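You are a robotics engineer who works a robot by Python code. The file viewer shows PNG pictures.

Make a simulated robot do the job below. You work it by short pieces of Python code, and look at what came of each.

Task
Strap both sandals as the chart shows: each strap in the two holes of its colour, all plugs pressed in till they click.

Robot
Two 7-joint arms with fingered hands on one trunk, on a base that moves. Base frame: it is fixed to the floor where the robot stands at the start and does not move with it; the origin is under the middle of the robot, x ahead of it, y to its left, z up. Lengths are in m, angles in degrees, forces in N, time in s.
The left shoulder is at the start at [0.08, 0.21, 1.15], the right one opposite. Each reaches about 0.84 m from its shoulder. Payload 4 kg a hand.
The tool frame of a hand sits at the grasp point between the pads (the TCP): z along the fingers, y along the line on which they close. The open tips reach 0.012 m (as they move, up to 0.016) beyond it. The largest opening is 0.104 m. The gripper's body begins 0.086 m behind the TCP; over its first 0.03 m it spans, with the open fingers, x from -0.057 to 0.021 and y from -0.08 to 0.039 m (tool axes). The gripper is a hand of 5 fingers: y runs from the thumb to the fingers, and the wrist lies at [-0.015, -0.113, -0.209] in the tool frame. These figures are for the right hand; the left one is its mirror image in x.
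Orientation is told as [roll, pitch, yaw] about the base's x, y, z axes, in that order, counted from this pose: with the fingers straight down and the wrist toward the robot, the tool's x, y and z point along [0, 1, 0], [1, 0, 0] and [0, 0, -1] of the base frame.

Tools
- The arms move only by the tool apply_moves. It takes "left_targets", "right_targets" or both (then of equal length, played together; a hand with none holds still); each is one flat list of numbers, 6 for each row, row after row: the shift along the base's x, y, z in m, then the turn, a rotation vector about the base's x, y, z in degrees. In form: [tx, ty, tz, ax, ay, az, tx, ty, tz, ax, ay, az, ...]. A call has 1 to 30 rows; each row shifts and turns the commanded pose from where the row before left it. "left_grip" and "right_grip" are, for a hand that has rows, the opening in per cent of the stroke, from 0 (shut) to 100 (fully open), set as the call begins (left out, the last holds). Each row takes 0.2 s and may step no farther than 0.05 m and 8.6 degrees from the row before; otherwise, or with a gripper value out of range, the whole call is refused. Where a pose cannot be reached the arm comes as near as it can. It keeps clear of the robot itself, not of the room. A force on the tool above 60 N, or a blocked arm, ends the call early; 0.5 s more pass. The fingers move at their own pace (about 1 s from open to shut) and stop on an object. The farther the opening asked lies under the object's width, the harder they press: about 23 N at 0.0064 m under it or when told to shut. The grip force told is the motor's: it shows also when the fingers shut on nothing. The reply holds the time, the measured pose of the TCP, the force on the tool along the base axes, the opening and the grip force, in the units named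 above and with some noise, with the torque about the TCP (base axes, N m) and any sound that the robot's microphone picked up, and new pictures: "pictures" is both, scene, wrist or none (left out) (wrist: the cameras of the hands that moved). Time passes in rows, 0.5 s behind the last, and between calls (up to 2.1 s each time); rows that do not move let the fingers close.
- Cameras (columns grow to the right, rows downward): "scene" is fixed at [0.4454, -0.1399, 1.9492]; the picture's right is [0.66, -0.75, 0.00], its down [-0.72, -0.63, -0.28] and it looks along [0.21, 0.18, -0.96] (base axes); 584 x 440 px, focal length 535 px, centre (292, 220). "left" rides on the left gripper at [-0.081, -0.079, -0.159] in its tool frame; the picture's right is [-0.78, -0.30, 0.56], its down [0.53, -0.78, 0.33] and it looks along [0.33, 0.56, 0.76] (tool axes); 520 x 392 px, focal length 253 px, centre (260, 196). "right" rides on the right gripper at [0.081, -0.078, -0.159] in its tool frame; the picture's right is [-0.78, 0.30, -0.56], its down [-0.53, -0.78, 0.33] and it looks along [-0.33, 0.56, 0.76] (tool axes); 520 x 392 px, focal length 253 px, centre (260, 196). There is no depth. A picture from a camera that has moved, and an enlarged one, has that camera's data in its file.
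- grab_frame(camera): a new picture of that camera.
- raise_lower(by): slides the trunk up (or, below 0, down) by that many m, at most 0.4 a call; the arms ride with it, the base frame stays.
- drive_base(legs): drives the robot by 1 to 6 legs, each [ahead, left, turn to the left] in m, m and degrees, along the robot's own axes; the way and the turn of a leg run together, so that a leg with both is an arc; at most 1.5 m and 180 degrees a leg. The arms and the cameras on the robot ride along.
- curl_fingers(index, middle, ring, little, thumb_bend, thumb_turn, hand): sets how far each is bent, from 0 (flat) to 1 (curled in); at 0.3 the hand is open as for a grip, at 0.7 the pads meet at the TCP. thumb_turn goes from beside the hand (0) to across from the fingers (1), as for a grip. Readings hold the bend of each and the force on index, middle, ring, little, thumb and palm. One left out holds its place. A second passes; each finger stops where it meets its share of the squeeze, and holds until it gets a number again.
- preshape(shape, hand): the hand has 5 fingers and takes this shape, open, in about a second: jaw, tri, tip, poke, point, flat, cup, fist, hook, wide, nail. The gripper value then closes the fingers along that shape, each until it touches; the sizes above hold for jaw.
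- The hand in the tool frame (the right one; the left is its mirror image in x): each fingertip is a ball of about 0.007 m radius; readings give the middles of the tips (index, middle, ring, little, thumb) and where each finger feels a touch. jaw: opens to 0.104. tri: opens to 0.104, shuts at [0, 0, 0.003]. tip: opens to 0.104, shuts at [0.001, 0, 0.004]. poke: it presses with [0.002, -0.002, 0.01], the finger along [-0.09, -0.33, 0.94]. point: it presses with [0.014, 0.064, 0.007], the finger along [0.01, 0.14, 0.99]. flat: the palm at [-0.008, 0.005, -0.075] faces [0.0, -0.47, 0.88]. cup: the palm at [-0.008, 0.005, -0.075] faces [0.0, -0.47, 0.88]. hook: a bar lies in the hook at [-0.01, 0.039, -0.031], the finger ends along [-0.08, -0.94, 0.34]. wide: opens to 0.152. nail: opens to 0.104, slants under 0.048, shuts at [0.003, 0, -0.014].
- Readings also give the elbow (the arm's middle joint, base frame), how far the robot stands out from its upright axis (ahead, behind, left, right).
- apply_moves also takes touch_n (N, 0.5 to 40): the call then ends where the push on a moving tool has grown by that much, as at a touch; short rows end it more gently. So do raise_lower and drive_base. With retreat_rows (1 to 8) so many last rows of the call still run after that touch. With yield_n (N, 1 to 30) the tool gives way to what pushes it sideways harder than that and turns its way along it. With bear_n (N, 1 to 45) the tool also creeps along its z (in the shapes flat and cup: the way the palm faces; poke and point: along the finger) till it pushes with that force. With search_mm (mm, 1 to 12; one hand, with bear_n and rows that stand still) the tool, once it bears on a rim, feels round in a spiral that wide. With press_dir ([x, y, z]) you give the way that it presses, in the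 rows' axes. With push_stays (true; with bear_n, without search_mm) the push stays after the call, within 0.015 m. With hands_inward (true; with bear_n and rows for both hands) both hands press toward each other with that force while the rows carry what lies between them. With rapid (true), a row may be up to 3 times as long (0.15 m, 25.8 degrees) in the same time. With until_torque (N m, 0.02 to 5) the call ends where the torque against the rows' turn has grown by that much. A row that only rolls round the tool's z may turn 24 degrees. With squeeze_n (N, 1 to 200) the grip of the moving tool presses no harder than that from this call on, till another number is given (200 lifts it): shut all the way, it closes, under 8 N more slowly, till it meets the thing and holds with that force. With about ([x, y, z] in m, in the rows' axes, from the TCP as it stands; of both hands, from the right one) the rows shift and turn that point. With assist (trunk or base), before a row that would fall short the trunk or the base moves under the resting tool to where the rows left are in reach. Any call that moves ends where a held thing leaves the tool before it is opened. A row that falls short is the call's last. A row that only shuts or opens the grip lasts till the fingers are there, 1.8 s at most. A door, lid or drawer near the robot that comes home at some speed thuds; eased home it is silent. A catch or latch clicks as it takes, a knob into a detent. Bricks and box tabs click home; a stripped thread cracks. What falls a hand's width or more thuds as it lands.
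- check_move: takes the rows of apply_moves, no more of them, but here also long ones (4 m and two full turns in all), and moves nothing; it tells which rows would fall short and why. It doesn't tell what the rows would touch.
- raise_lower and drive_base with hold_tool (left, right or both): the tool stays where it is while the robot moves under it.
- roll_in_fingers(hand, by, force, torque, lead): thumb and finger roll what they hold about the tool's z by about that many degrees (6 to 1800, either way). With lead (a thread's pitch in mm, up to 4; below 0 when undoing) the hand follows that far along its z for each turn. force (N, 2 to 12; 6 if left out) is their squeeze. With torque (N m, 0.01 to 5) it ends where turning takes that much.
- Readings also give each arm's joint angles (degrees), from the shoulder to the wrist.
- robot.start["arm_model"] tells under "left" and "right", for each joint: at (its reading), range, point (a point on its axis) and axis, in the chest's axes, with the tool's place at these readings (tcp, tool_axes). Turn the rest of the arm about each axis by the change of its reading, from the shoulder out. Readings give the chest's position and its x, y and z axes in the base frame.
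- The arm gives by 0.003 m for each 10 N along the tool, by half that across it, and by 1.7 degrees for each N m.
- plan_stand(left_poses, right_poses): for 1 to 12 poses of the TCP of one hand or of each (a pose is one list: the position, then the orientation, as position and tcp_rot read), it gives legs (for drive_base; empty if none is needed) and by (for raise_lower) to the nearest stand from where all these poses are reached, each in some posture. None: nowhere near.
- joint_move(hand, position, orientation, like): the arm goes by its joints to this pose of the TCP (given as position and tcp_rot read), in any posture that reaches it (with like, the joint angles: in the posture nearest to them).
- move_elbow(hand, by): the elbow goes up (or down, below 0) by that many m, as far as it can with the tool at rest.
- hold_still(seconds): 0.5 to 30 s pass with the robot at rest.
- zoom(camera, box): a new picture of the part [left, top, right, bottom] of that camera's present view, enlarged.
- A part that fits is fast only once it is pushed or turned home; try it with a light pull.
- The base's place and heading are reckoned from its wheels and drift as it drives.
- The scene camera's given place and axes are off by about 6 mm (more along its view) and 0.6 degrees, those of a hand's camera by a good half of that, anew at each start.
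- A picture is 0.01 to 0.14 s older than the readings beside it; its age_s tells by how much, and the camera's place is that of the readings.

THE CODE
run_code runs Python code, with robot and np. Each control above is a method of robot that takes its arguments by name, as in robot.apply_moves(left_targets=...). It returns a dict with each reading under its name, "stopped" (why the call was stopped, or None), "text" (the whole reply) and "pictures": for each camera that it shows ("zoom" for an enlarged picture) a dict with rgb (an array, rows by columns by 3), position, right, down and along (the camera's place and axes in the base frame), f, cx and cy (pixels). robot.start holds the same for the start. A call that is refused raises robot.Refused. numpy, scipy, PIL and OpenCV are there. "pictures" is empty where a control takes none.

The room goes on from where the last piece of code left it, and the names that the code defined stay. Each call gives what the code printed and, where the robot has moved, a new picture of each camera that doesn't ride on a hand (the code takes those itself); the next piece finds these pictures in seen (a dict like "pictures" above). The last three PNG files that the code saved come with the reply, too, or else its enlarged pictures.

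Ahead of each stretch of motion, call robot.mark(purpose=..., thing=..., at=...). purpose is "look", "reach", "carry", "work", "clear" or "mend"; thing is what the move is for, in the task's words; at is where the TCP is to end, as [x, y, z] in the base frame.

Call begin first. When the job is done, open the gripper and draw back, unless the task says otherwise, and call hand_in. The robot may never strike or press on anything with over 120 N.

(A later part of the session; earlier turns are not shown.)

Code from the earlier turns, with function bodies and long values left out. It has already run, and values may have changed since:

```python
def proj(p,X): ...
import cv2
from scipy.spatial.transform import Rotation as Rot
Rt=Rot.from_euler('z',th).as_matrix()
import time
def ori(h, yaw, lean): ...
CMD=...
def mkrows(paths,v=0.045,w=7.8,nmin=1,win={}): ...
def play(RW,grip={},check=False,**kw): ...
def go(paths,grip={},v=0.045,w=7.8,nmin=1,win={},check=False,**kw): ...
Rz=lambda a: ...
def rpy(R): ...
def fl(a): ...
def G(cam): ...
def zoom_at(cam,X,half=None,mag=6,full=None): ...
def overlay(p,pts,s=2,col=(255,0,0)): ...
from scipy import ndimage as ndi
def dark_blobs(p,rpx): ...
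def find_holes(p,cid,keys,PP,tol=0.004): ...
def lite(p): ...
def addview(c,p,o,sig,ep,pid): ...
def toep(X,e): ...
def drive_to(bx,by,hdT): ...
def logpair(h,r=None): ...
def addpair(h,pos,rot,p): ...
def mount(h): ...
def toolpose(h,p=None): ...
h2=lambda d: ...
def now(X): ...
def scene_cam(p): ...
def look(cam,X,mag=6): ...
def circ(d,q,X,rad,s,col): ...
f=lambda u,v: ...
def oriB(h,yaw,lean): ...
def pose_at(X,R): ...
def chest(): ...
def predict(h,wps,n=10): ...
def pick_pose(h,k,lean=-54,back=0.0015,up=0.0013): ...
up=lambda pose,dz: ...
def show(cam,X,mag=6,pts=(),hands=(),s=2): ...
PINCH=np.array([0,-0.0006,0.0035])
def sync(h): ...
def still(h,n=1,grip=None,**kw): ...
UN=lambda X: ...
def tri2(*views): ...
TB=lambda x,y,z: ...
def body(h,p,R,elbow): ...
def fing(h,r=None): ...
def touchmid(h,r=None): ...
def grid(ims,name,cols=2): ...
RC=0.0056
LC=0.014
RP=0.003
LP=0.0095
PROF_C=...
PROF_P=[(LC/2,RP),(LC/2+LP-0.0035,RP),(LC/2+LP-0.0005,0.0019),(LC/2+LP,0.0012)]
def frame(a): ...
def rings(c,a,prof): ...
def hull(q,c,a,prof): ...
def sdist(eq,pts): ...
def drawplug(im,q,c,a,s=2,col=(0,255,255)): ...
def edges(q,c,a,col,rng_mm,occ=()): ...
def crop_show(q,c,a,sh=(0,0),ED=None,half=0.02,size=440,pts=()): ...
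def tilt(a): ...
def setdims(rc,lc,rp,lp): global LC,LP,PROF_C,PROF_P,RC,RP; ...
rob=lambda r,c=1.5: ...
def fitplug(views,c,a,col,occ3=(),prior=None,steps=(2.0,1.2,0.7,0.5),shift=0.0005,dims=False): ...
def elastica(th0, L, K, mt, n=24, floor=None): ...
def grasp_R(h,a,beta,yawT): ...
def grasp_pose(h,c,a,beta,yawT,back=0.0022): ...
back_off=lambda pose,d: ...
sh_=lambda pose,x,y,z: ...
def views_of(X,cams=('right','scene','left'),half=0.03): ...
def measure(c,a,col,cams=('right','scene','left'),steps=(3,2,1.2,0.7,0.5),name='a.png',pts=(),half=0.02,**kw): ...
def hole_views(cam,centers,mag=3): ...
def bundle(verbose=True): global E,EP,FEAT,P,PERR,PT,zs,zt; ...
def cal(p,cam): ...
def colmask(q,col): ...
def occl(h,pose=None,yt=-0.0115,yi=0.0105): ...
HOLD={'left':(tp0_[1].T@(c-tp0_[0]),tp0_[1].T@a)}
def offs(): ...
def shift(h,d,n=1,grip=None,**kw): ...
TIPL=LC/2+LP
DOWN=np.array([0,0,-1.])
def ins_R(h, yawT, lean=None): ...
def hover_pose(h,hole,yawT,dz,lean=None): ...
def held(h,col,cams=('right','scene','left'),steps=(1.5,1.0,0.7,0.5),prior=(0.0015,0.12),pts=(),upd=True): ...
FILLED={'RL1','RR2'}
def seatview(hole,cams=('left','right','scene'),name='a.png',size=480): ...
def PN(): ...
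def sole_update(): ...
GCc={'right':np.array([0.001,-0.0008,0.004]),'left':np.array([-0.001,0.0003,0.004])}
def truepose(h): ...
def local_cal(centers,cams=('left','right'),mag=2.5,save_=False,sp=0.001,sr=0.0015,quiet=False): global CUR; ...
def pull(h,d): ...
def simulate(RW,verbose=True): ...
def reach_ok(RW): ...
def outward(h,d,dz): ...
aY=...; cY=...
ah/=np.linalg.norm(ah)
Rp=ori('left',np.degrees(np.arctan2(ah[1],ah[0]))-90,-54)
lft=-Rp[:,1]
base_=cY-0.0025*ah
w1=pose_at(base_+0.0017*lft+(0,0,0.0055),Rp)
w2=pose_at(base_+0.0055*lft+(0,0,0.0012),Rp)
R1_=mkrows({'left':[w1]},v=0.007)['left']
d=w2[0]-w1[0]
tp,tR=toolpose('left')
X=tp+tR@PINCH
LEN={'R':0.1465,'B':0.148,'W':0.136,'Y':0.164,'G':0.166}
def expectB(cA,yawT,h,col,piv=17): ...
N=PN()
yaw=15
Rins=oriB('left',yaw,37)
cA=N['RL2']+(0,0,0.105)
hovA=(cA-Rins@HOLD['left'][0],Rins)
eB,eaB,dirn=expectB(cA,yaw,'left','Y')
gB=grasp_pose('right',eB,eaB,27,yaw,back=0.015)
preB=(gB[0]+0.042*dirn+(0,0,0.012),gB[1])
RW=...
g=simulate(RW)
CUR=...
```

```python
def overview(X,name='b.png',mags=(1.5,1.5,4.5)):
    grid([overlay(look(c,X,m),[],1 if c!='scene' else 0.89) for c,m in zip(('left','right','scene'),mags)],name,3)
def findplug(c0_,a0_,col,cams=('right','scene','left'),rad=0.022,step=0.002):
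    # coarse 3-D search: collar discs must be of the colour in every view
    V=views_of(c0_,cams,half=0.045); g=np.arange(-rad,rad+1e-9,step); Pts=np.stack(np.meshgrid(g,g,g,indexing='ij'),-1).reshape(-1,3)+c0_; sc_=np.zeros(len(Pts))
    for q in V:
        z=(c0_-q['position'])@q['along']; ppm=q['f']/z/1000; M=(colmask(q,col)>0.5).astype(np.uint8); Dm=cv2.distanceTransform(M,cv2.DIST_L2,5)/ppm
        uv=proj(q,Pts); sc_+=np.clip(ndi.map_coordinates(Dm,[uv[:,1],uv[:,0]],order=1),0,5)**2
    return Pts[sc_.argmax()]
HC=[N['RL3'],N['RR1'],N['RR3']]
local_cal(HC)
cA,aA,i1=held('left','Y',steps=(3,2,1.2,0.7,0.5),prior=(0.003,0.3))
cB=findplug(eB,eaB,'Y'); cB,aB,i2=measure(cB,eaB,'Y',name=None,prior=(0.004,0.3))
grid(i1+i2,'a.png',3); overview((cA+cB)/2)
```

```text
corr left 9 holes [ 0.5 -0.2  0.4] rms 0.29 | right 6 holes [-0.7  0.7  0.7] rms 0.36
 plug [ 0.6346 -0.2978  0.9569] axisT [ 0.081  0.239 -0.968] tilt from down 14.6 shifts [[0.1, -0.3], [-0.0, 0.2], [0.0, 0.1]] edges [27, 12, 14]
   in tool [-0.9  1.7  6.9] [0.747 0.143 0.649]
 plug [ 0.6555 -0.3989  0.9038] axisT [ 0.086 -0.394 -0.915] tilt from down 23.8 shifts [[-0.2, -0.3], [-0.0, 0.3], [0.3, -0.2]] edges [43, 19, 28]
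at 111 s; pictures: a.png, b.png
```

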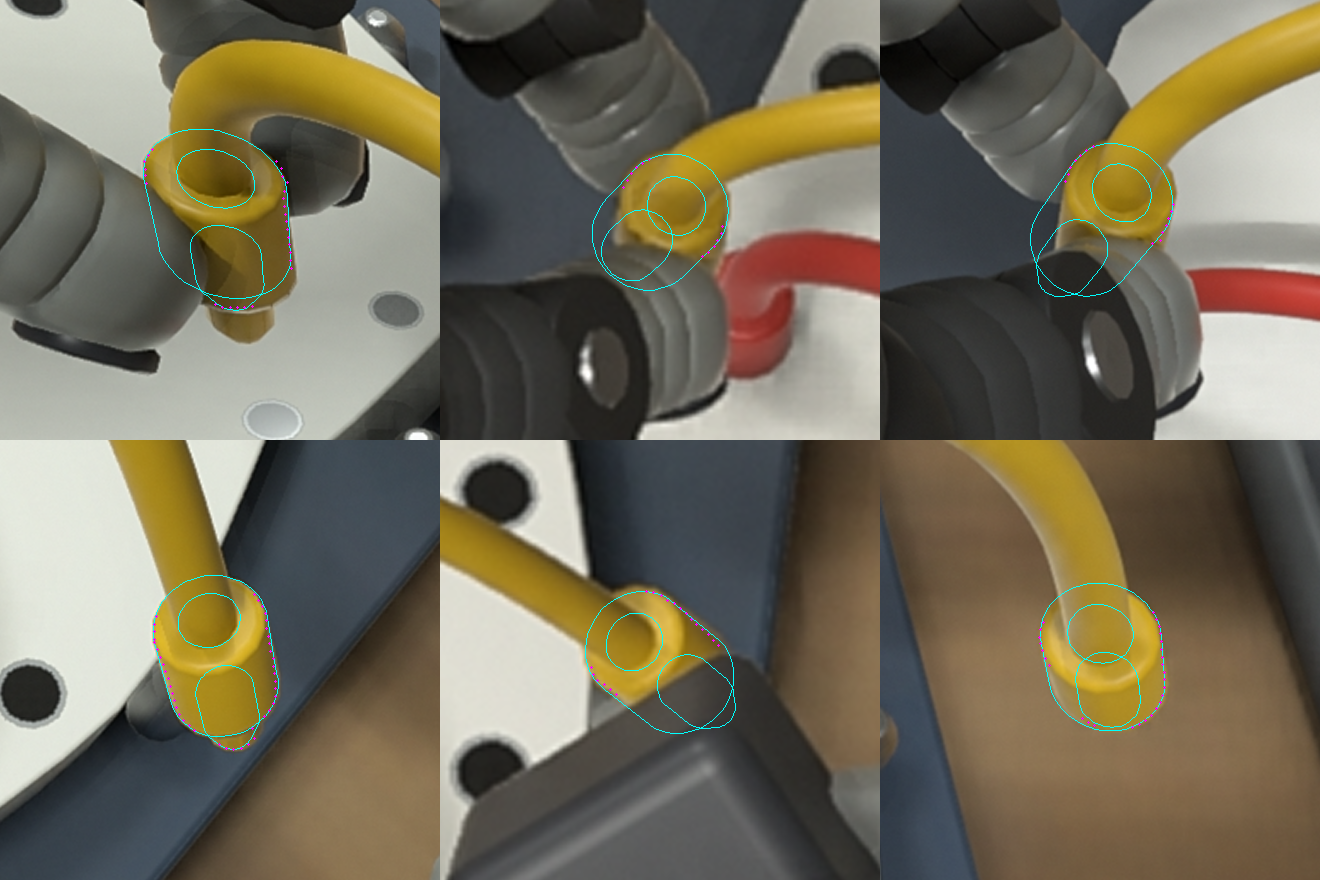

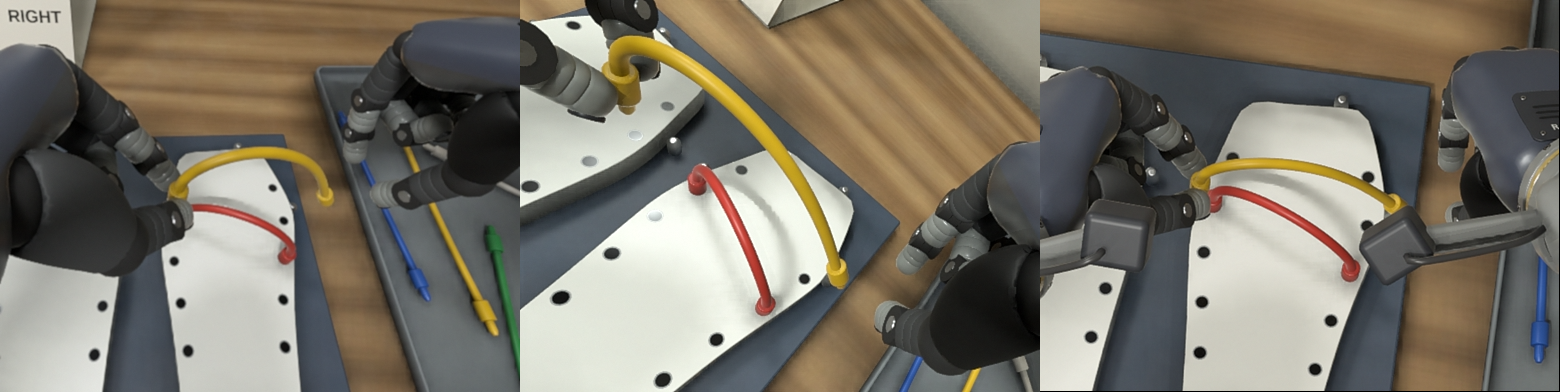

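```python
def inliers(V,c,a,sh,ED):
    n=0
    for q,s,(e,ppm) in zip(V,sh,ED):
        dc=s[0]*q['right']+s[1]*q['down']
        for part,prof in ((0,PROF_C),(1,PROF_P)):
            pts=e[e[:,0]==part,1:]
            if len(pts): n+=np.exp(-(sdist(hull(q,c+dc,a,prof)[1],pts)/ppm/0.25)**2).sum()
    return n-((sh/0.0005)**2).sum()*2
def multi(inits,col,cams=('right','scene','left'),occ3=(),prior=(0.002,0.15),steps=(2,1.2,0.7,0.5),pts=(),half=0.02):
    V=views_of(inits[0][0],cams); best=None
    for c0_,a0_ in inits:
        c,a,sh,ED=fitplug(V,c0_,a0_,col,occ3=occ3,prior=prior,steps=steps); s=inliers(V,c,a,sh,ED)
        if best is None or s>best[0]: best=(s,c,a,sh,ED)
    s,c,a,sh,ED=best
    print(' plug',(Rt.T@c).round(4),tilt(a),'score %.0f'%s,'shift %.1f'%(np.abs(sh).max()*1000),[len(e[0]) for e in ED])
    return c,a,[crop_show(q,c,a,s_,e,pts=pts,half=half) for q,s_,e in zip(V,sh,ED)]
def held(h,col,pivs=(0,),about=None,cams=('right','scene','left'),pts=(),upd=True,yt=-0.0115,**kw):
    tp,tR=truepose(h); c0_,a0_=HOLD[h]; about=c0_ if about is None else about; inits=[]
    for pv in pivs:
        Q=Rot.from_rotvec([0,np.radians(pv)*(1 if h=='left' else -1),0]).as_matrix(); inits.append((tp+tR@(about+Q@(c0_-about)),tR@Q@a0_))
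    c,a,ims=multi(inits,col,cams,occ3=occl(h,(tp,tR),yt),pts=pts,**kw)
    Hn=(tR.T@(c-tp),tR.T@a)
    if upd: HOLD[h]=Hn
    print('   in tool',(Hn[0]*1000).round(1),Hn[1].round(3),'beta %.0f'%np.degrees(np.arctan2(abs(Hn[1][0]),Hn[1][2]))); return c,a,ims
HOLD['left']=(np.array([-0.002,0.001,0.006]),np.array([0.6,0,0.8]))
cA,aA,i1=held('left','Y',pivs=(-8,0,8,16))
UPC=0.0145
def cord_target(h,c,a,beta,yaw):
    R=grasp_R(h,a,beta,yaw); return (c-UPC*a-R@GCc[h],R)
def rel_go(h,pose,**kw):
    # move so that the true (camera-measured) pose gets to pose
    global CUR
    CMD[h]=list(truepose(h)); r=go({h:[pose]},**kw); CUR={}; return r
gB=cord_target('right',cB,aB,26,yaw)
robot.mark(purpose='reach',thing='yellow strap, free end',at=fl(gB[0]))
r=rel_go('right',gB,v=0.012)
local_cal(HC); tp,tR=truepose('right')
cB,aB,i2=multi([(cB,aB)],'Y',pts=[tp+tR@GCc['right']],occ3=occl('right',(tp,tR),-0.016),half=0.025)
e=tR.T@(cB-UPC*aB-tp)-GCc['right']; print('rest (tool mm)',(e*1000).round(1))
grid(i1+i2,'a.png',3)
```

```text
plug [ 0.6343 -0.2983  0.9568] axisT [ 0.023  0.16  -0.987] tilt from down 9.3 score 41 shift 0.1 [26, 14, 15]
   in tool [-0.7  1.   6.6] [0.71  0.066 0.701] beta 45
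t 113.4 stopped: None {}
  right T [ 0.6547 -0.3963  0.9205] err mm [-0.7 -2.3 -0.6] deg 0.3 F [-0.5 -0.7  0.8] w 0.0146 gf 0.1 elbow [ 0.34 -0.66  1.07] q [-12, 75, -69, 62, 51, -68, 30]
  | right joints allow a turn about the tool's z of: [80.0, -70.0] | stops so far: 1
   corr left 9 holes [ 0.4 -0.2  0.4] rms 0.28 | right 9 holes [-0.5  0.2  0.2] rms 0.36
 plug [ 0.654  -0.3995  0.903 ] axisT [ 0.273 -0.439 -0.856] tilt from down 31.1 score 19 shift 0.2 [9, 0, 14]
rest (tool mm) [ 1.9 -2.6  1. ]
at 113 s; pictures: scene, a.png
```

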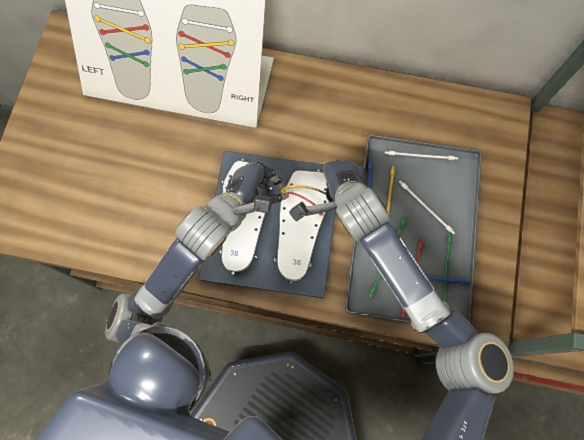

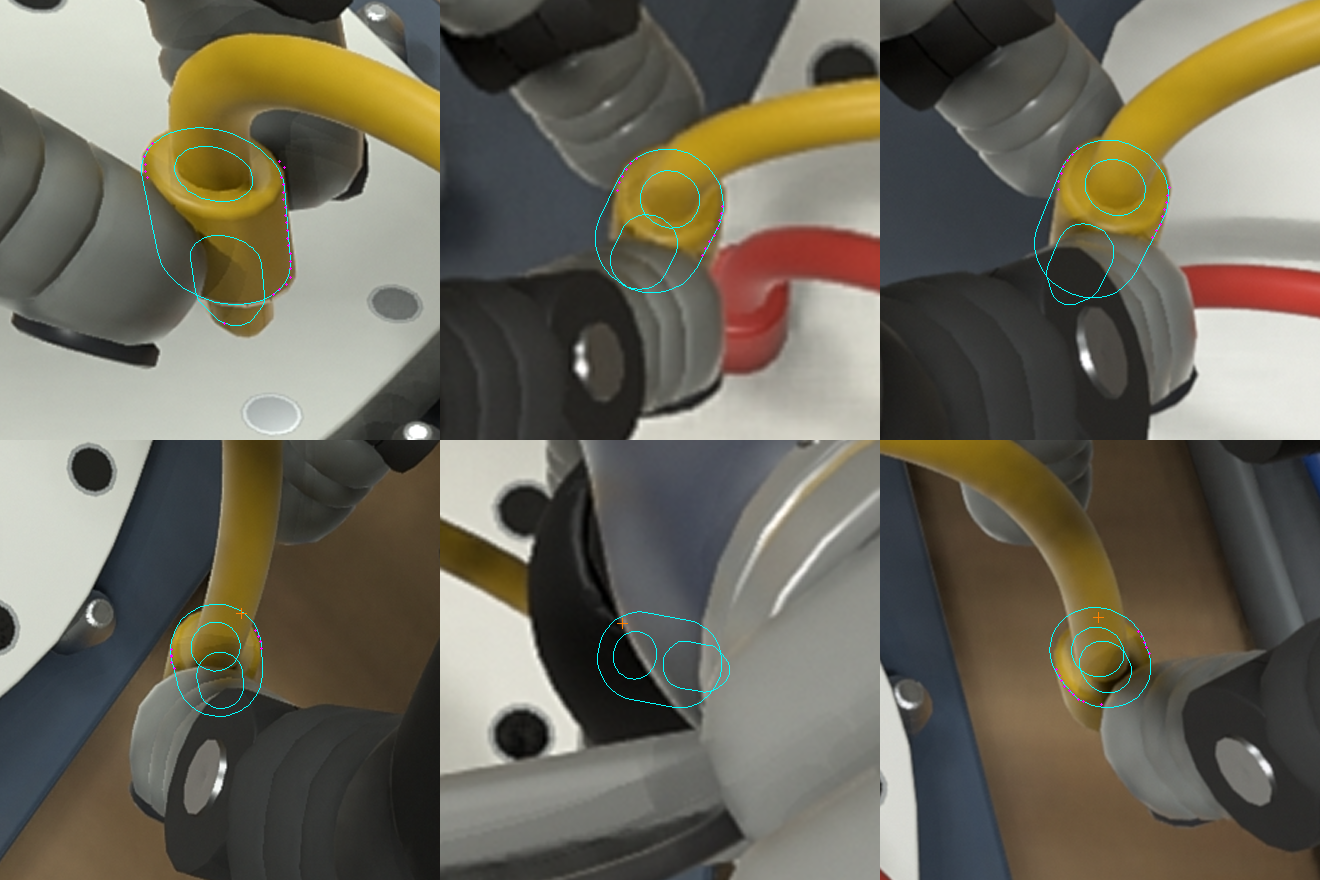

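```python
def member(q,col):
    im=np.asarray(q['rgb']).astype(np.float32); R_,G_,B_=im[...,0],im[...,1],im[...,2]; S=im.sum(2)+15
    if col=='R': return np.clip(((R_-np.maximum(G_,B_))/S-0.9*np.maximum(G_-B_,0)/S-0.02)/0.12,0,1)
    if col=='G': return np.clip(((G_-np.maximum(R_,B_))/S-0.015)/0.08,0,1)
    if col=='B': return np.clip(((B_-(R_+G_)/2)/S-0.10)/0.12,0,1)
    if col=='Y': return np.clip(((G_-B_)/S-0.7*np.abs(R_-G_)/S-0.04)/0.08,0,1)*(R_>G_)
    mx=im.max(2);mn=im.min(2); return np.clip((0.22-(mx-mn)/(mx+1))/0.08,0,1)*np.clip((mx-60)/50,0,1)
def colmask(q,col): return member(q,col)
def outline(q,C,A):
    d=C-q['position']; d/=np.linalg.norm(d,axis=1)[:,None]
    u=np.cross(A,d); sn=np.linalg.norm(u,axis=1)[:,None]+1e-9; u/=sn; w=np.cross(d,u)   # w: image direction of the axis
    cs=np.abs((A*d).sum(1))[:,None]; Xs=[];Ns=[];Ws=[]
    def side(s0,s1,r0,r1,k,wt):
        for sg in (1,-1):
            for t in (np.arange(k)+.5)/k: Xs.append(C+(s0+(s1-s0)*t)*A+sg*(r0+(r1-r0)*t)*u); Ns.append(sg*u); Ws.append(np.maximum(sn[:,0],0.35)*wt*(s1-s0)*1000/k)
    def arc(s,r,rr,sg,k,wt):
        for t in (np.arange(k)+.5)/k*np.pi:
            # outward image normal, spread evenly along the ellipse
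            n=np.cos(t)*np.maximum(cs,0.15)*u+sg*np.sin(t)*w; n/=np.linalg.norm(n,axis=1)[:,None]
            p=n-(n*A).sum(1)[:,None]*A; p/=np.linalg.norm(p,axis=1)[:,None]+1e-9
            Xs.append(C+s*A+r*p+rr*n); Ns.append(n); Ws.append(np.full(len(C),wt*(r+rr)*1000*2.7/k))
    side(-LC/2+0.001,LC/2-0.001,RC,RC,7,1); arc(-LC/2+0.0008,RC-0.0008,0.0008,-1,12,1); arc(LC/2-0.0008,RC-0.0008,0.0008,1,12,1)
    side(LC/2+0.0005,LC/2+LP-0.0035,RP,RP,4,1.3); side(LC/2+LP-0.0035,LC/2+LP-0.001,RP,0.0019,2,1.3); arc(LC/2+LP-0.0008,0.0011,0.0008,1,5,1.3)
    return np.stack(Xs,1),np.stack(Ns,1),np.stack(Ws,1)
def prep(q,col,c):
    ppm=q['f']/((c-q['position'])@q['along'])/1000; F=member(q,col).astype(np.float32); lab=cv2.cvtColor(np.asarray(q['rgb']).astype(np.float32)/255,cv2.COLOR_RGB2Lab)
    return dict(q=q,ppm=ppm,im=np.dstack([F,lab]),blur={})
def score(PV,C,A,dl,col):
    S=np.zeros(len(C))
    for v in PV:
        q=v['q']
        if dl not in v['blur']: v['blur'][dl]=cv2.GaussianBlur(v['im'],(0,0),max(0.6,dl*v['ppm']*0.6))
        X,Nn,W=outline(q,C,A); I=[]
        for sg in (-1,1):
            uv=(proj(q,X+sg*dl*1e-3*Nn)-0.5).astype(np.float32); I.append(cv2.remap(v['blur'][dl],uv[...,0],uv[...,1],cv2.INTER_LINEAR,borderMode=cv2.BORDER_REPLICATE))
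        dE=np.linalg.norm(I[0][...,1:]-I[1][...,1:],axis=-1)
        s=(I[0][...,0]-I[1][...,0])+0.3*np.tanh(dE/20)*I[0][...,0] if col!='W' else np.tanh(dE/14)*I[0][...,0]
        S+=(s*W).sum(1)
    return S
RNG=np.random.default_rng(0)
def cem(V,c0_,a0_,col,sp=0.002,sa=0.15,pw=1.0,n=500):
    a0_=a0_/np.linalg.norm(a0_); PV=[prep(q,col,c0_) for q in V]; u,v=frame(a0_); sig=np.r_[[sp]*3,[sa]*2]; mu=np.zeros(5); L=np.diag(sig)
    def ev(x,dl):
        A=a0_+x[:,3:4]*u+x[:,4:5]*v; A/=np.linalg.norm(A,axis=1)[:,None]; return score(PV,c0_+x[:,:3],A,dl,col)-pw*((x/sig)**2).sum(1),A
    for it,dl in enumerate((1.2,1.2,0.8,0.8,0.8,0.5,0.5,0.5,0.3,0.3,0.3,0.3)):
        x=mu+RNG.standard_normal((n*(3 if it==0 else 1),5))@L.T; x[0]=mu; s,A=ev(x,dl); el=x[np.argsort(-s)[:n//10]]
        cov=(el-mu).T@(el-mu)/len(el); mu=el.mean(0); L=np.linalg.cholesky(cov+np.diag((sig*0.02)**2))
    s,A=ev(mu[None],0.3); return c0_+mu[:3],A[0],s[0]
def locate(c0_,a0_,col,cams=('right','scene','left'),pts=(),half=0.02,size=440,**kw):
    V=views_of(c0_,cams); c,a,s=cem(V,c0_,a0_,col,**kw)
    print(' plug',(Rt.T@c).round(4),tilt(a),'score %.0f'%s)
    return c,a,[crop_show(q,c,a,pts=pts,half=half,size=size) for q in V]
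def held(h,col,pts=(),upd=True,**kw):
    tp,tR=truepose(h); c,a,ims=locate(tp+tR@HOLD[h][0],tR@HOLD[h][1],col,pts=pts,**kw); Hn=(tR.T@(c-tp),tR.T@a)
    if upd: HOLD[h]=Hn
    print('   in tool',(Hn[0]*1000).round(1),Hn[1].round(3),'beta %.0f'%np.degrees(np.arctan2(abs(Hn[1][0]),Hn[1][2]))); return c,a,ims
t0=time.time()
cA,aA,i1=held('left','Y',sa=0.2)
cB,aB,i2=locate(TB(0.6555,-0.3989,0.9038),Rt@np.array([0.086,-0.394,-0.915]),'Y',pts=[tp+tR@GCc['right']],sa=0.1)
e=tR.T@(cB-UPC*aB-tp)-GCc['right']; print('rest (tool mm)',(e*1000).round(1),time.time()-t0)
grid(i1+i2,'a.png',3)
```

```text
plug [ 0.6361 -0.2991  0.9574] axisT [ 0.324  0.059 -0.944] tilt from down 19.2 score 60
   in tool [-1.9  2.6  6.7] [0.544 0.331 0.771] beta 35
 plug [ 0.6527 -0.3987  0.9043] axisT [ 0.255 -0.374 -0.891] tilt from down 26.9 score 32
rest (tool mm) [ 2.1 -3.7 -0.8] 15.276862382888794
at 113 s; pictures: a.png
```

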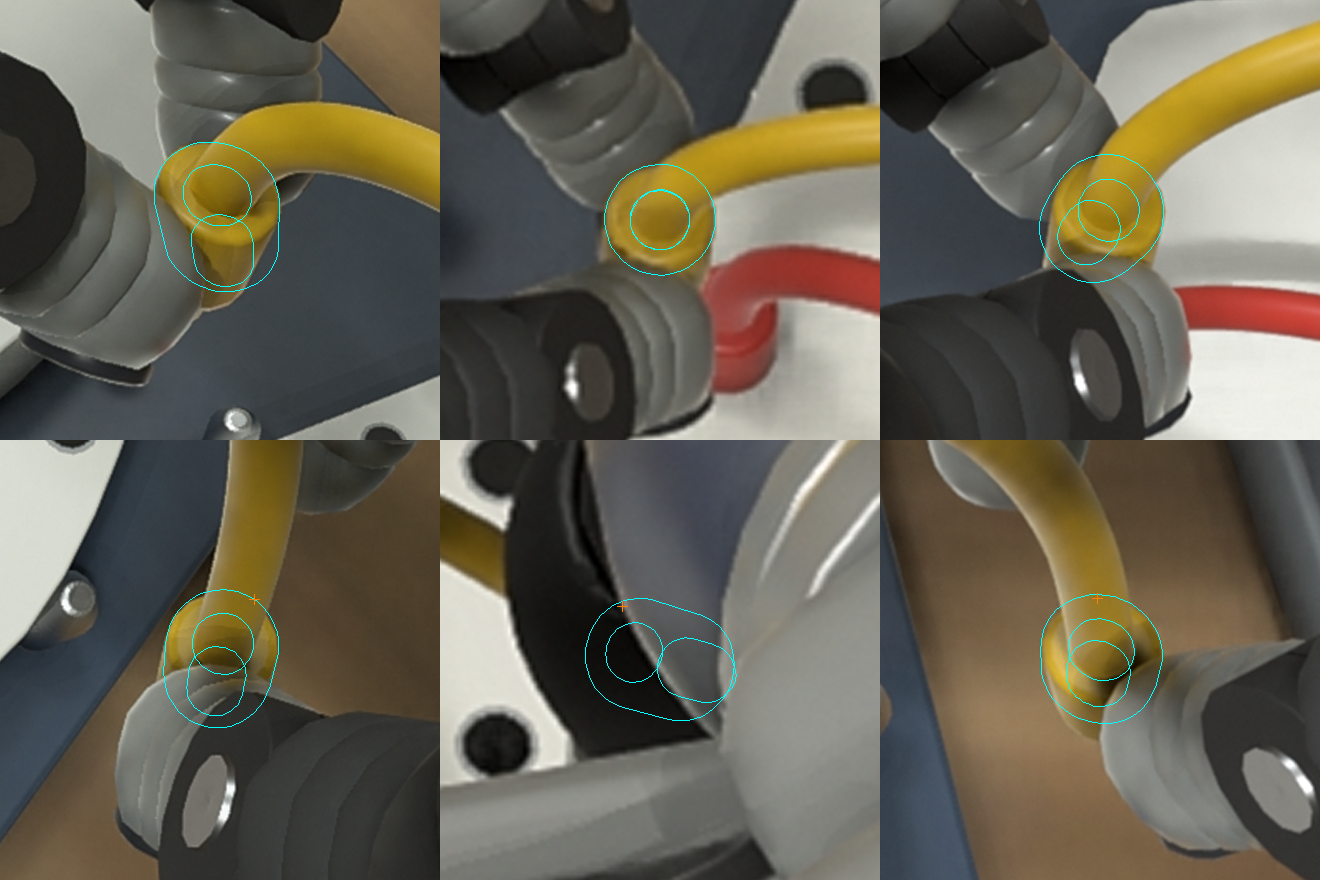

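```python
def member(q,col):
    lab=cv2.cvtColor(np.asarray(q['rgb']).astype(np.float32)/255,cv2.COLOR_RGB2Lab); L,a,b=lab[...,0],lab[...,1],lab[...,2]
    ch=np.hypot(a,b)/(L+16)*60; hue=np.degrees(np.arctan2(b,a))%360; st_=lambda x,l,h:np.clip((x-l)/(h-l),0,1)
    if col=='R': hh=(hue+180)%360-180; return st_(ch,10,20)*st_(-hh,-58,-48)*st_(hh,-10,5)
    if col=='Y': return st_(ch,8,15)*st_(hue,73,80)*st_(-hue,-112,-102)
    if col=='G': return st_(ch,6,13)*st_(hue,120,132)*st_(-hue,-185,-170)
    if col=='B': return st_(ch,19,30)*st_(hue,255,268)*st_(-hue,-320,-305)
    return st_(-ch,-16,-10)*st_(L,22,42)
def occl(h,pose=None,yt=-0.0105):
    tp_,tR_=pose or truepose(h); s=-0.001 if h=='left' else 0.001
    return [(tp_+tR_@np.array(o),r_) for o,r_ in (((s,yt+0.001,0.0035),0.0078),((s,yt-0.002,-0.003),0.0088),((s,yt-0.006,-0.01),0.0098),((s,yt-0.0105,-0.017),0.0112),((s,yt-0.017,-0.03),0.012))]
def prep(q,col,c,occ=()):
    ppm=q['f']/((c-q['position'])@q['along'])/1000; F=member(q,col).astype(np.float32); lab=cv2.cvtColor(np.asarray(q['rgb']).astype(np.float32)/255,cv2.COLOR_RGB2Lab)
    O=np.zeros_like(F)
    for o,r_ in occ:
        z=(o-q['position'])@q['along']
        if np.linalg.norm(o-q['position'])<np.linalg.norm(c-q['position'])+0.002: u,v=proj(q,o); cv2.circle(O,(int(u),int(v)),int(r_*q['f']/z),1.0,-1)
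    if col!='W':   # only what is not clearly of the plug's colour counts as hidden
        O*=1-cv2.erode((F>0.6).astype(np.float32),np.ones((int(1.6*ppm)|1,)*2))
        # drop views that do not show the plug at all
        u,v=proj(q,c); yy,xx=np.mgrid[:F.shape[0],:F.shape[1]]
        if (F*((xx-u)**2+(yy-v)**2<(8*ppm)**2)).sum()<12*ppm**2: return None
    return dict(q=q,ppm=ppm,im=np.dstack([F,lab]),O=cv2.GaussianBlur(O,(0,0),0.4*ppm),blur={})
def score(PV,C,A,dl,col):
    S=np.zeros(len(C))
    for v in PV:
        q=v['q']
        if dl not in v['blur']: v['blur'][dl]=cv2.GaussianBlur(v['im'],(0,0),max(0.6,dl*v['ppm']*0.6))
        X,Nn,W=outline(q,C,A); I=[]
        def samp(img,Y):
            uv=(proj(q,Y)-0.5).astype(np.float32); return cv2.remap(img,uv[...,0],uv[...,1],cv2.INTER_LINEAR,borderMode=cv2.BORDER_REPLICATE)
        I=[samp(v['blur'][dl],X+sg*dl*1e-3*Nn) for sg in (-1,1)]; O=samp(v['O'],X)
        dE=np.linalg.norm(I[0][...,1:]-I[1][...,1:],axis=-1); Fi,Fo=I[0][...,0],I[1][...,0]
        s=(Fi-Fo)+0.3*np.tanh(dE/20)*Fi-0.5*(1-Fi)-0.35 if col!='W' else np.tanh(dE/14)*Fi-0.35
        S+=(s*(1-O)*W).sum(1)
    return S
def cem(V,c0_,a0_,col,sp=0.002,sa=0.15,pw=1.0,n=400,occ=()):
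    a0_=a0_/np.linalg.norm(a0_); PV=[p for p in (prep(q,col,c0_,occ) for q in V) if p]; u,v=frame(a0_); sig=np.r_[[sp]*3,[sa]*2]; mu=np.zeros(5); L=np.diag(sig)
    def ev(x,dl):
        A=a0_+x[:,3:4]*u+x[:,4:5]*v; A/=np.linalg.norm(A,axis=1)[:,None]; return score(PV,c0_+x[:,:3],A,dl,col)-pw*((x/sig)**2).sum(1),A
    for it,dl in enumerate((1.2,1.2,0.8,0.8,0.8,0.5,0.5,0.5,0.3,0.3,0.3,0.3)):
        x=mu+RNG.standard_normal((n*(3 if it==0 else 1),5))@L.T; x[0]=mu; s,A=ev(x,dl); el=x[np.argsort(-s)[:n//10]]
        cov=(el-mu).T@(el-mu)/len(el); mu=el.mean(0); L=np.linalg.cholesky(cov+np.diag((sig*0.02)**2))
    s,A=ev(mu[None],0.3); return c0_+mu[:3],A[0],s[0]
def held(h,col,pts=(),upd=True,yt=-0.0105,**kw):
    tp,tR=truepose(h); c,a,ims=locate(tp+tR@HOLD[h][0],tR@HOLD[h][1],col,pts=pts,occ=occl(h,(tp,tR),yt),**kw); Hn=(tR.T@(c-tp),tR.T@a)
    if upd: HOLD[h]=Hn
    print('   in tool',(Hn[0]*1000).round(1),Hn[1].round(3),'beta %.0f'%np.degrees(np.arctan2(abs(Hn[1][0]),Hn[1][2]))); return c,a,ims
HOLD['left']=(np.array([-0.002,0.001,0.006]),np.array([0.62,0,0.785]))
cA,aA,i1=held('left','Y',sa=0.15)
cB,aB,i2=locate(TB(0.6555,-0.3989,0.9038),Rt@np.array([0.086,-0.394,-0.915]),'Y',pts=[tp+tR@GCc['right']],sa=0.07,occ=occl('right',yt=-0.015))
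e=tR.T@(cB-UPC*aB-tp)-GCc['right']; print('rest (tool mm)',(e*1000).round(1))
grid(i1+i2,'a.png',3)
```

```text
plug [ 0.6342 -0.2992  0.9578] axisT [ 0.008  0.051 -0.999] tilt from down 3.0 score 28
   in tool [-1.8  0.8  6.2] [0.636 0.024 0.772] beta 39
 plug [ 0.6519 -0.3991  0.9038] axisT [ 0.076 -0.395 -0.915] tilt from down 23.7 score -4
rest (tool mm) [ 1.6 -1.9 -0.7]
at 113 s; pictures: a.png
```

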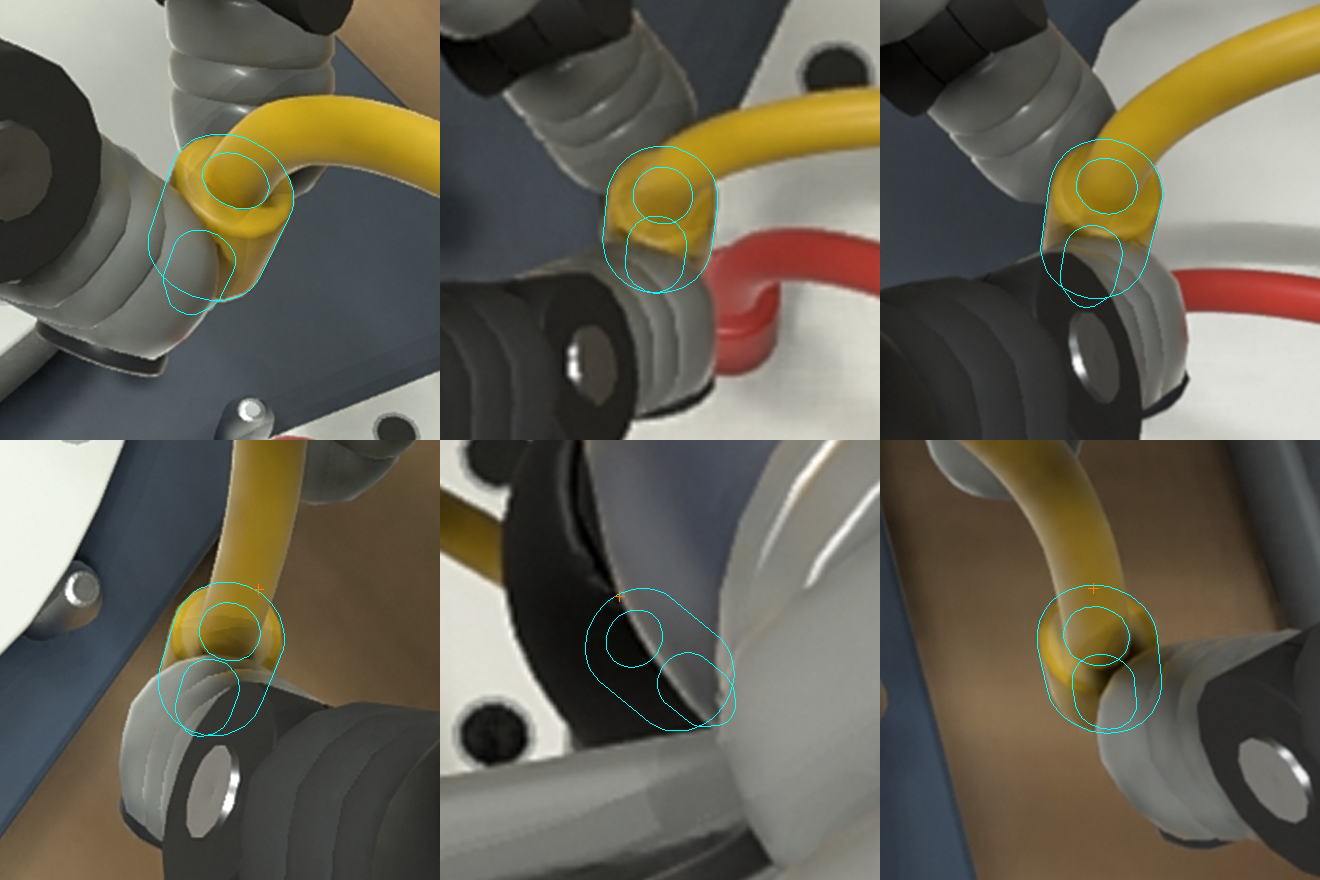

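```python
r=shift('right',tR@e); CUR={}
r=still('right',3,grip=0,squeeze_n=6); fing('right')
local_cal(HC); tp,tR=truepose('right')
HOLD['right']=(tR.T@(cB-tp)+(0,0,0.001),tR.T@aB)
cB,aB,i2=held('right','Y',yt=-0.009,sa=0.15,sp=0.002,half=0.025,size=520)
grid(i2,'a.png',3)
```

```text
t 113.9 stopped: None {}
  right T [ 0.6531 -0.3954  0.9228] err mm [-0.  -2.4  1. ] deg 0.3 F [ 0.6  0.1 -0.6] w 0.0146 gf 0.0 elbow [ 0.34 -0.66  1.07] q [-12, 75, -69, 63, 51, -68, 30]
  | right joints allow a turn about the tool's z of: [80.0, -70.0] | stops so far: 1
t 115.4 stopped: None {}
  right T [ 0.6533 -0.3954  0.9229] err mm [ 0.1 -2.3  1.1] deg 0.3 F [-1.  -0.2  0.4] w 0.0 gf 5.7 elbow [ 0.34 -0.66  1.07] q [-12, 75, -69, 63, 51, -68, 30]
  | right joints allow a turn about the tool's z of: [80.0, -70.0] | stops so far: 1
   idx [1.8 7.3 4.8] thumb [ 0.  -8.9  3.3] forces [0.0, 0.0, 0.0, 0.0, 0.1, 0.1] []
   corr left 9 holes [ 0.5 -0.2  0.5] rms 0.29 | right 8 holes [ 0.4 -0.3  0.2] rms 0.34
 plug [ 0.6527 -0.3989  0.9032] axisT [ 0.07  -0.428 -0.901] tilt from down 25.7 score -0
   in tool [-5.  -0.8 18.3] [-0.465 -0.026  0.885] beta 28
at 115 s; pictures: scene, a.png
```

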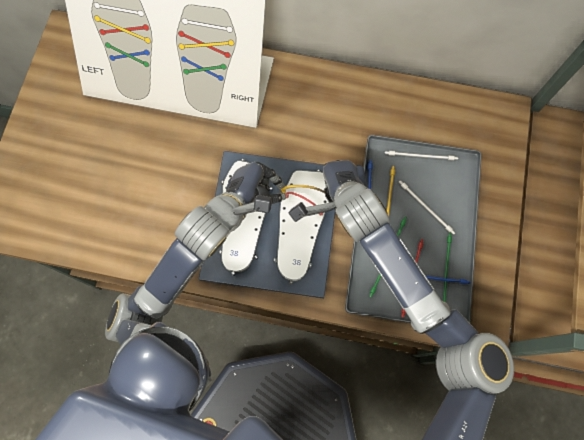

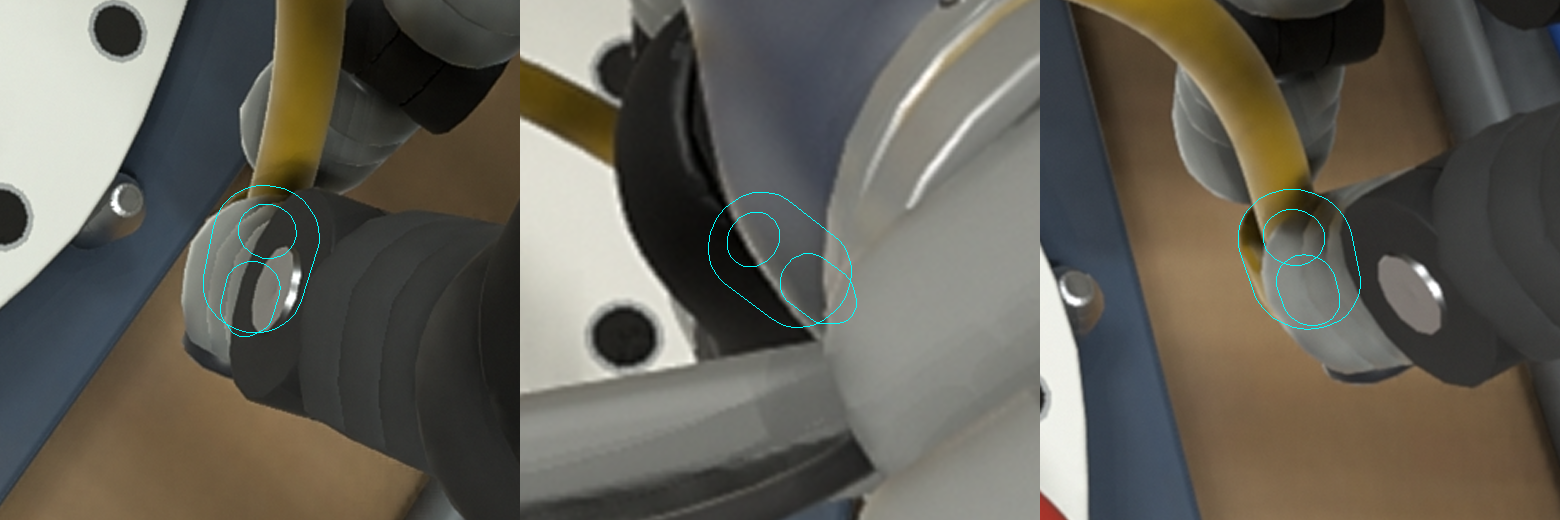

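```python
def to_hover(holeL,holeR,yawL,yawR,leanL=None,leanR=None,dz=0.005,lift=0.014):
    global CUR
    sole_update()
    for h in CMD: CMD[h]=list(truepose(h))
    hl=hover_pose('left',holeL,yawL,dz,leanL);hr=hover_pose('right',holeR,yawR,dz,leanR)
    RW=mkrows({'left':[up(hl,lift),hl],'right':[up(hr,lift),hr]},v=0.022,w=5.5)
    g=simulate(RW)
    if g>0.012 and reach_ok(RW):
        r=play(RW); CUR={}; fing('left');fing('right'); return True
    print('NOT MOVED',g); return False
def tip_err(h,hole,col,yt,**kw):
    Hh=PN()[hole]; c,a,ims=held(h,col,pts=[Hh],yt=yt,**kw); d=c+TIPL*a-Hh; print('   tip - hole',hole,(Rt.T@d*1000).round(1)); return c,a,d,ims
robot.mark(purpose='carry',thing='yellow strap',at=fl(N['RR1']+(0,0,0.04)))
if to_hover('RL2','RR1',15,15,leanL=38):
    FILLED|={'RL2','RR1'}; N=PN(); HC=[N['RL3'],N['RR3'],N['RR0']]
    local_cal(HC)
    cA,aA,dA,i1=tip_err('left','RL2','Y',-0.0105,sp=0.001,sa=0.1)
    cB,aB,dB,i2=tip_err('right','RR1','Y',-0.009,sp=0.0012,sa=0.1)
    grid(i1+i2,'a.png',3); overview((cA+cB)/2+(0,0,0.02))
```

```text
soles {'L': [0.0, 0.1, np.float64(-0.02), 2], 'R': [-0.7, -0.6, np.float64(-0.19), 6]}
  sim left 7 rows q [102, 10, -81, 122, 22, -74, 42] err 0.0000 margin 5 elbow [ 0.25 -0.14  0.86] gaps: table 0.025 post 0.499 shelf 0.496
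  sim right 7 rows q [-7, 64, -58, 56, 69, -55, 15] err 0.0000 margin 48 elbow [ 0.32 -0.67  1.01] gaps: table 0.134 post 0.067 shelf 0.086
  arm-arm gap min 0.023 at row 0, end 0.060
t 117.9 stopped: None {}
  left T [ 0.6289 -0.296   0.879 ] err mm [-1.4 -0.3  1.6] deg 0.5 F [-0.5  0.1 -0.4] w 0.006 gf 5.2 elbow [ 0.25 -0.17  0.85] q [93, 3, -68, 123, 20, -76, 36]
  right T [ 0.6619 -0.3904  0.8934] err mm [ 0.7 -0.4  1.2] deg 0.3 F [-0.5 -0.2 -0.1] w 0.0 gf 5.5 elbow [ 0.31 -0.67  1.01] q [-7, 64, -58, 56, 68, -55, 15]
  | left joints allow a turn about the tool's z of: [220.0, -110.0] | right joints allow a turn about the tool's z of: [90.0, -50.0] | stops so far: 1
   idx [-1.   9.4  4.6] thumb [ 0.2 -9.7  2.6] forces [3.9, 0.1, 0.0, 0.0, 4.1, 0.0] [('left_touch', [[-0.0019, 0.0052, 0.0052], None, None, None, [0.0, -0.0049, 0.0042]])]
   idx [1.8 7.3 4.8] thumb [ 0.  -8.9  3.3] forces [0.0, 0.1, 0.1, 0.0, 0.0, 0.1] []
   corr left 7 holes [-0.7 -0.2  1. ] rms 0.65 | right 6 holes [-0.6 -0.2  1.6] rms 0.46
 plug [ 0.6315 -0.3002  0.8744] axisT [-0.025 -0.01  -1.   ] tilt from down 1.6 score 28
   in tool [-2.   0.6  6.1] [ 0.612 -0.006  0.791] beta 38
   tip - hole RL2 [-1.1 -0.3  5.8]
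 plug [ 0.6612 -0.3874  0.8742] axisT [-0.011 -0.108 -0.994] tilt from down 6.2 score 7
   in tool [-5.9 -0.7 18.3] [-0.551 -0.068  0.832] beta 34
   tip - hole RR1 [ 1.1 -2.9  5.6]
at 118 s; pictures: scene, a.png, b.png
```

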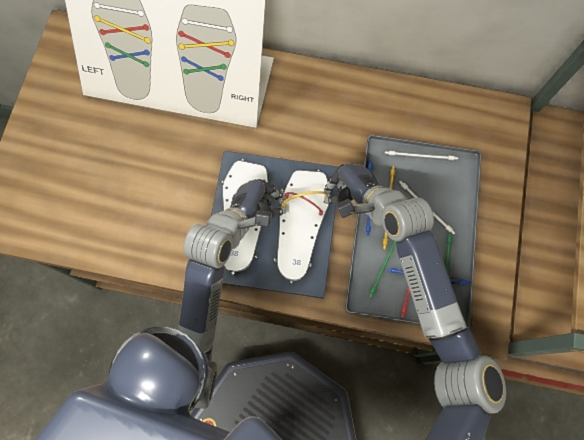

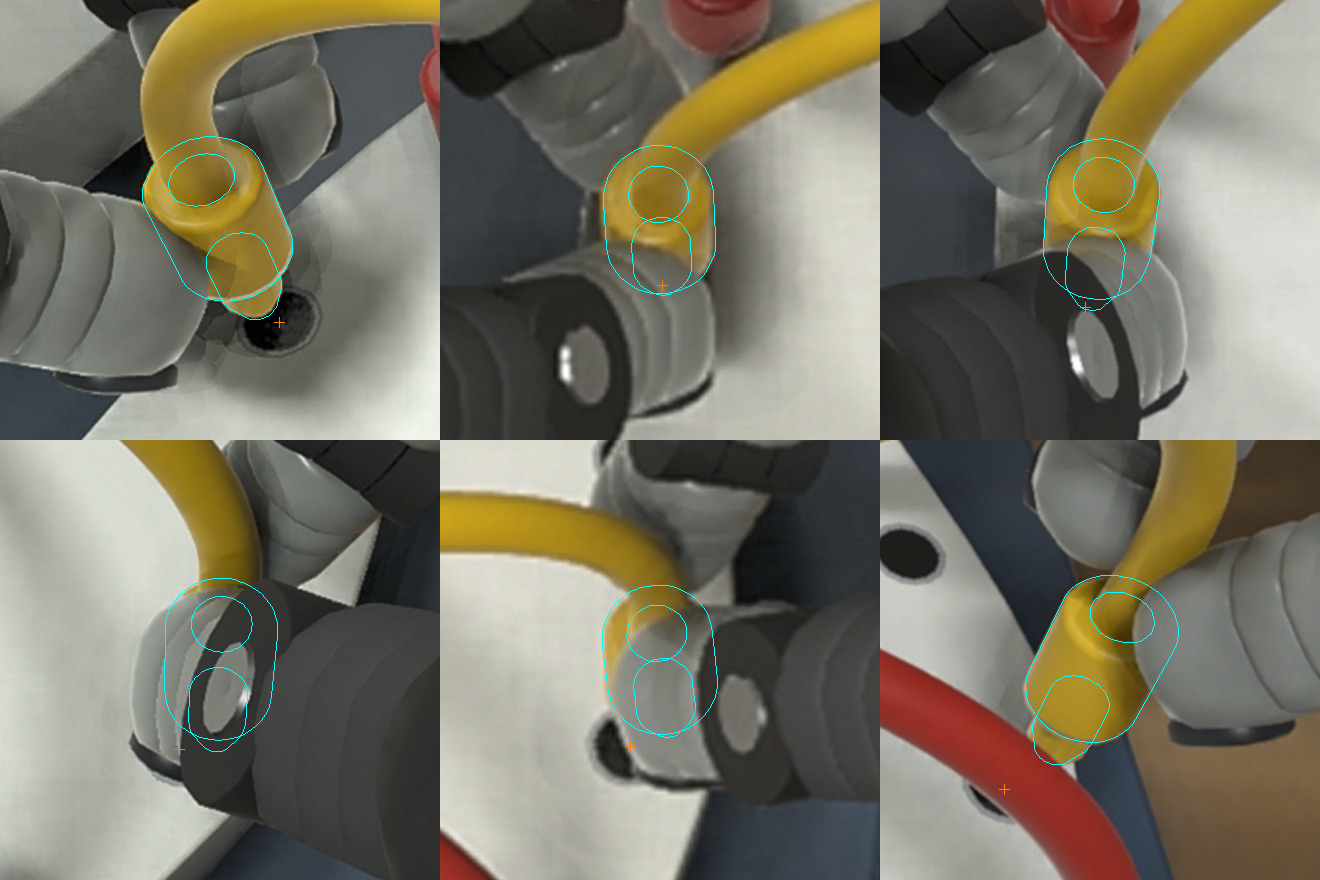

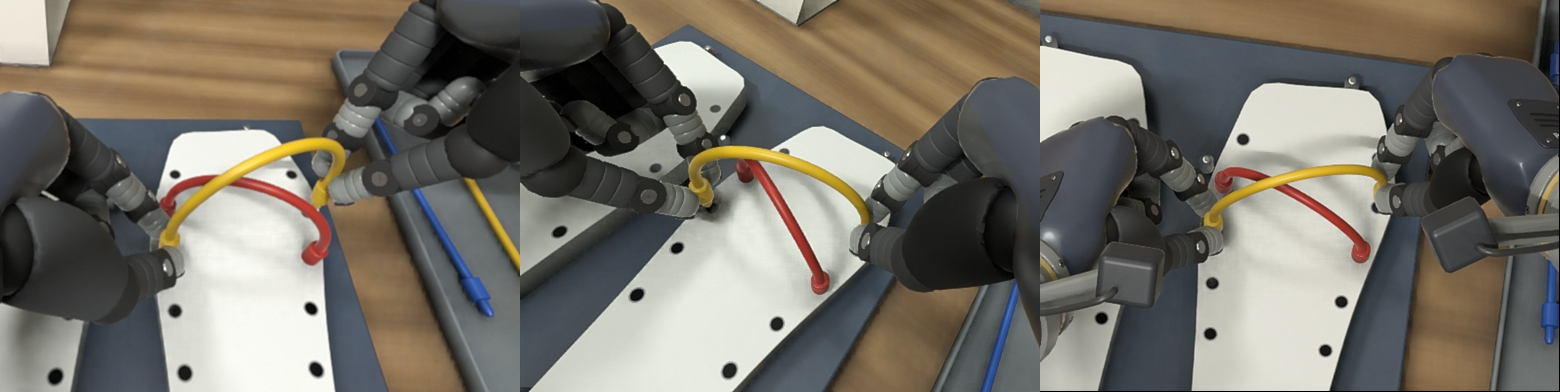

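```python
def enter_rows(d,a,L,depth=0.0055,gain=1.0):
    lat=a*L*gain; lat[2]=0
    return np.array([[-d[0]*0.7,-d[1]*0.7,-(d[2]-0.002)*0.4,0,0,0],[-d[0]*0.3,-d[1]*0.3,-(d[2]-0.002)*0.6,0,0,0],[0,0,-0.002,0,0,0],[0,0,-0.0025,0,0,0]]+[[lat[0]/2,lat[1]/2,-(depth-0.0025)/2,0,0,0]]*2)
def base_err(h,hole,col,yt,cin=None,**kw):
    Hh=PN()[hole]; c,a,ims=locate(Hh+(0,0,0.0108) if cin is None else cin,DOWN,col,pts=[Hh],occ=occl(h,None,yt),**kw); d=c+LC/2*a-Hh; print('   base - hole',hole,(Rt.T@d*1000).round(1)); return c,a,d,ims
robot.mark(purpose='work',thing='yellow strap',at=fl(CMD['right'][0]-(0,0,0.012)))
r=play({'left':enter_rows(dA,aA,0.017,0.006),'right':enter_rows(dB,aB,0.031,0.006)},touch_n=4); CUR={}; fing('left');fing('right')
local_cal(HC)
cA,aA,dA,i1=base_err('left','RL2','Y',-0.0105,sp=0.002,sa=0.12)
cB,aB,dB,i2=base_err('right','RR1','Y',-0.009,sp=0.002,sa=0.12)
tp,tR=truepose('right');print('right pinch - hole',(Rt.T@(tp+tR@GCc['right']-N['RR1'])*1000).round(1))
grid(i1+i2,'a.png',3)
```

```text
t 120.0 stopped: stopped in row 6 (right hand): the force on the tool changed by as much as was asked; the commanded pose now lies on the row's line, as far along as the tool got {}
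  left T [ 0.6287 -0.2955  0.8687] err mm [-2.2  0.   3.1] deg 0.5 F [1.  0.6 2.6] w 0.0056 gf 5.1 elbow [ 0.24 -0.19  0.85] q [94, 0, -67, 122, 19, -75, 32]
  right T [ 0.6607 -0.3902  0.8823] err mm [1.  0.3 1.7] deg 0.4 F [-0.5 -0.4  1.7] w 0.0 gf 5.9 elbow [ 0.31 -0.67  1.01] q [-7, 62, -58, 56, 67, -54, 15]
  | left joints allow a turn about the tool's z of: [220.0, -110.0] | right joints allow a turn about the tool's z of: [90.0, -50.0] | stops so far: 1 | stopped in row 6 (right hand): the force on the tool changed by as much as was asked; the commanded pose now lies on the row's line, as far along as the tool got
   idx [-1.3  9.4  4.3] thumb [ 0.2 -9.7  2.6] forces [4.5, 0.0, 0.0, 0.0, 4.3, 0.0] [('left_touch', [[-0.0017, 0.0054, 0.0052], None, None, None, [-0.0021, -0.0046, 0.0046]])]
   idx [1.8 7.3 4.8] thumb [ 0.  -8.9  3.3] forces [0.0, 0.1, 0.0, 0.1, 0.0, 0.1] []
   corr left 7 holes [ 0.6 -0.7 -0.6] rms 0.42 | right 6 holes [-0.2 -1.1  0.8] rms 0.41
 plug [ 0.6324 -0.3     0.8651] axisT [ 0.005  0.021 -1.   ] tilt from down 1.2 score 25
   base - hole RL2 [0.2 0.2 5.8]
 plug [ 0.6594 -0.386   0.8621] axisT [ 0.093 -0.047 -0.995] tilt from down 6.0 score -16
   base - hole RR1 [ 0.1 -0.2  2.8]
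right pinch - hole [-1.4 -1.1 27.1]
at 120 s; pictures: scene, a.png
```

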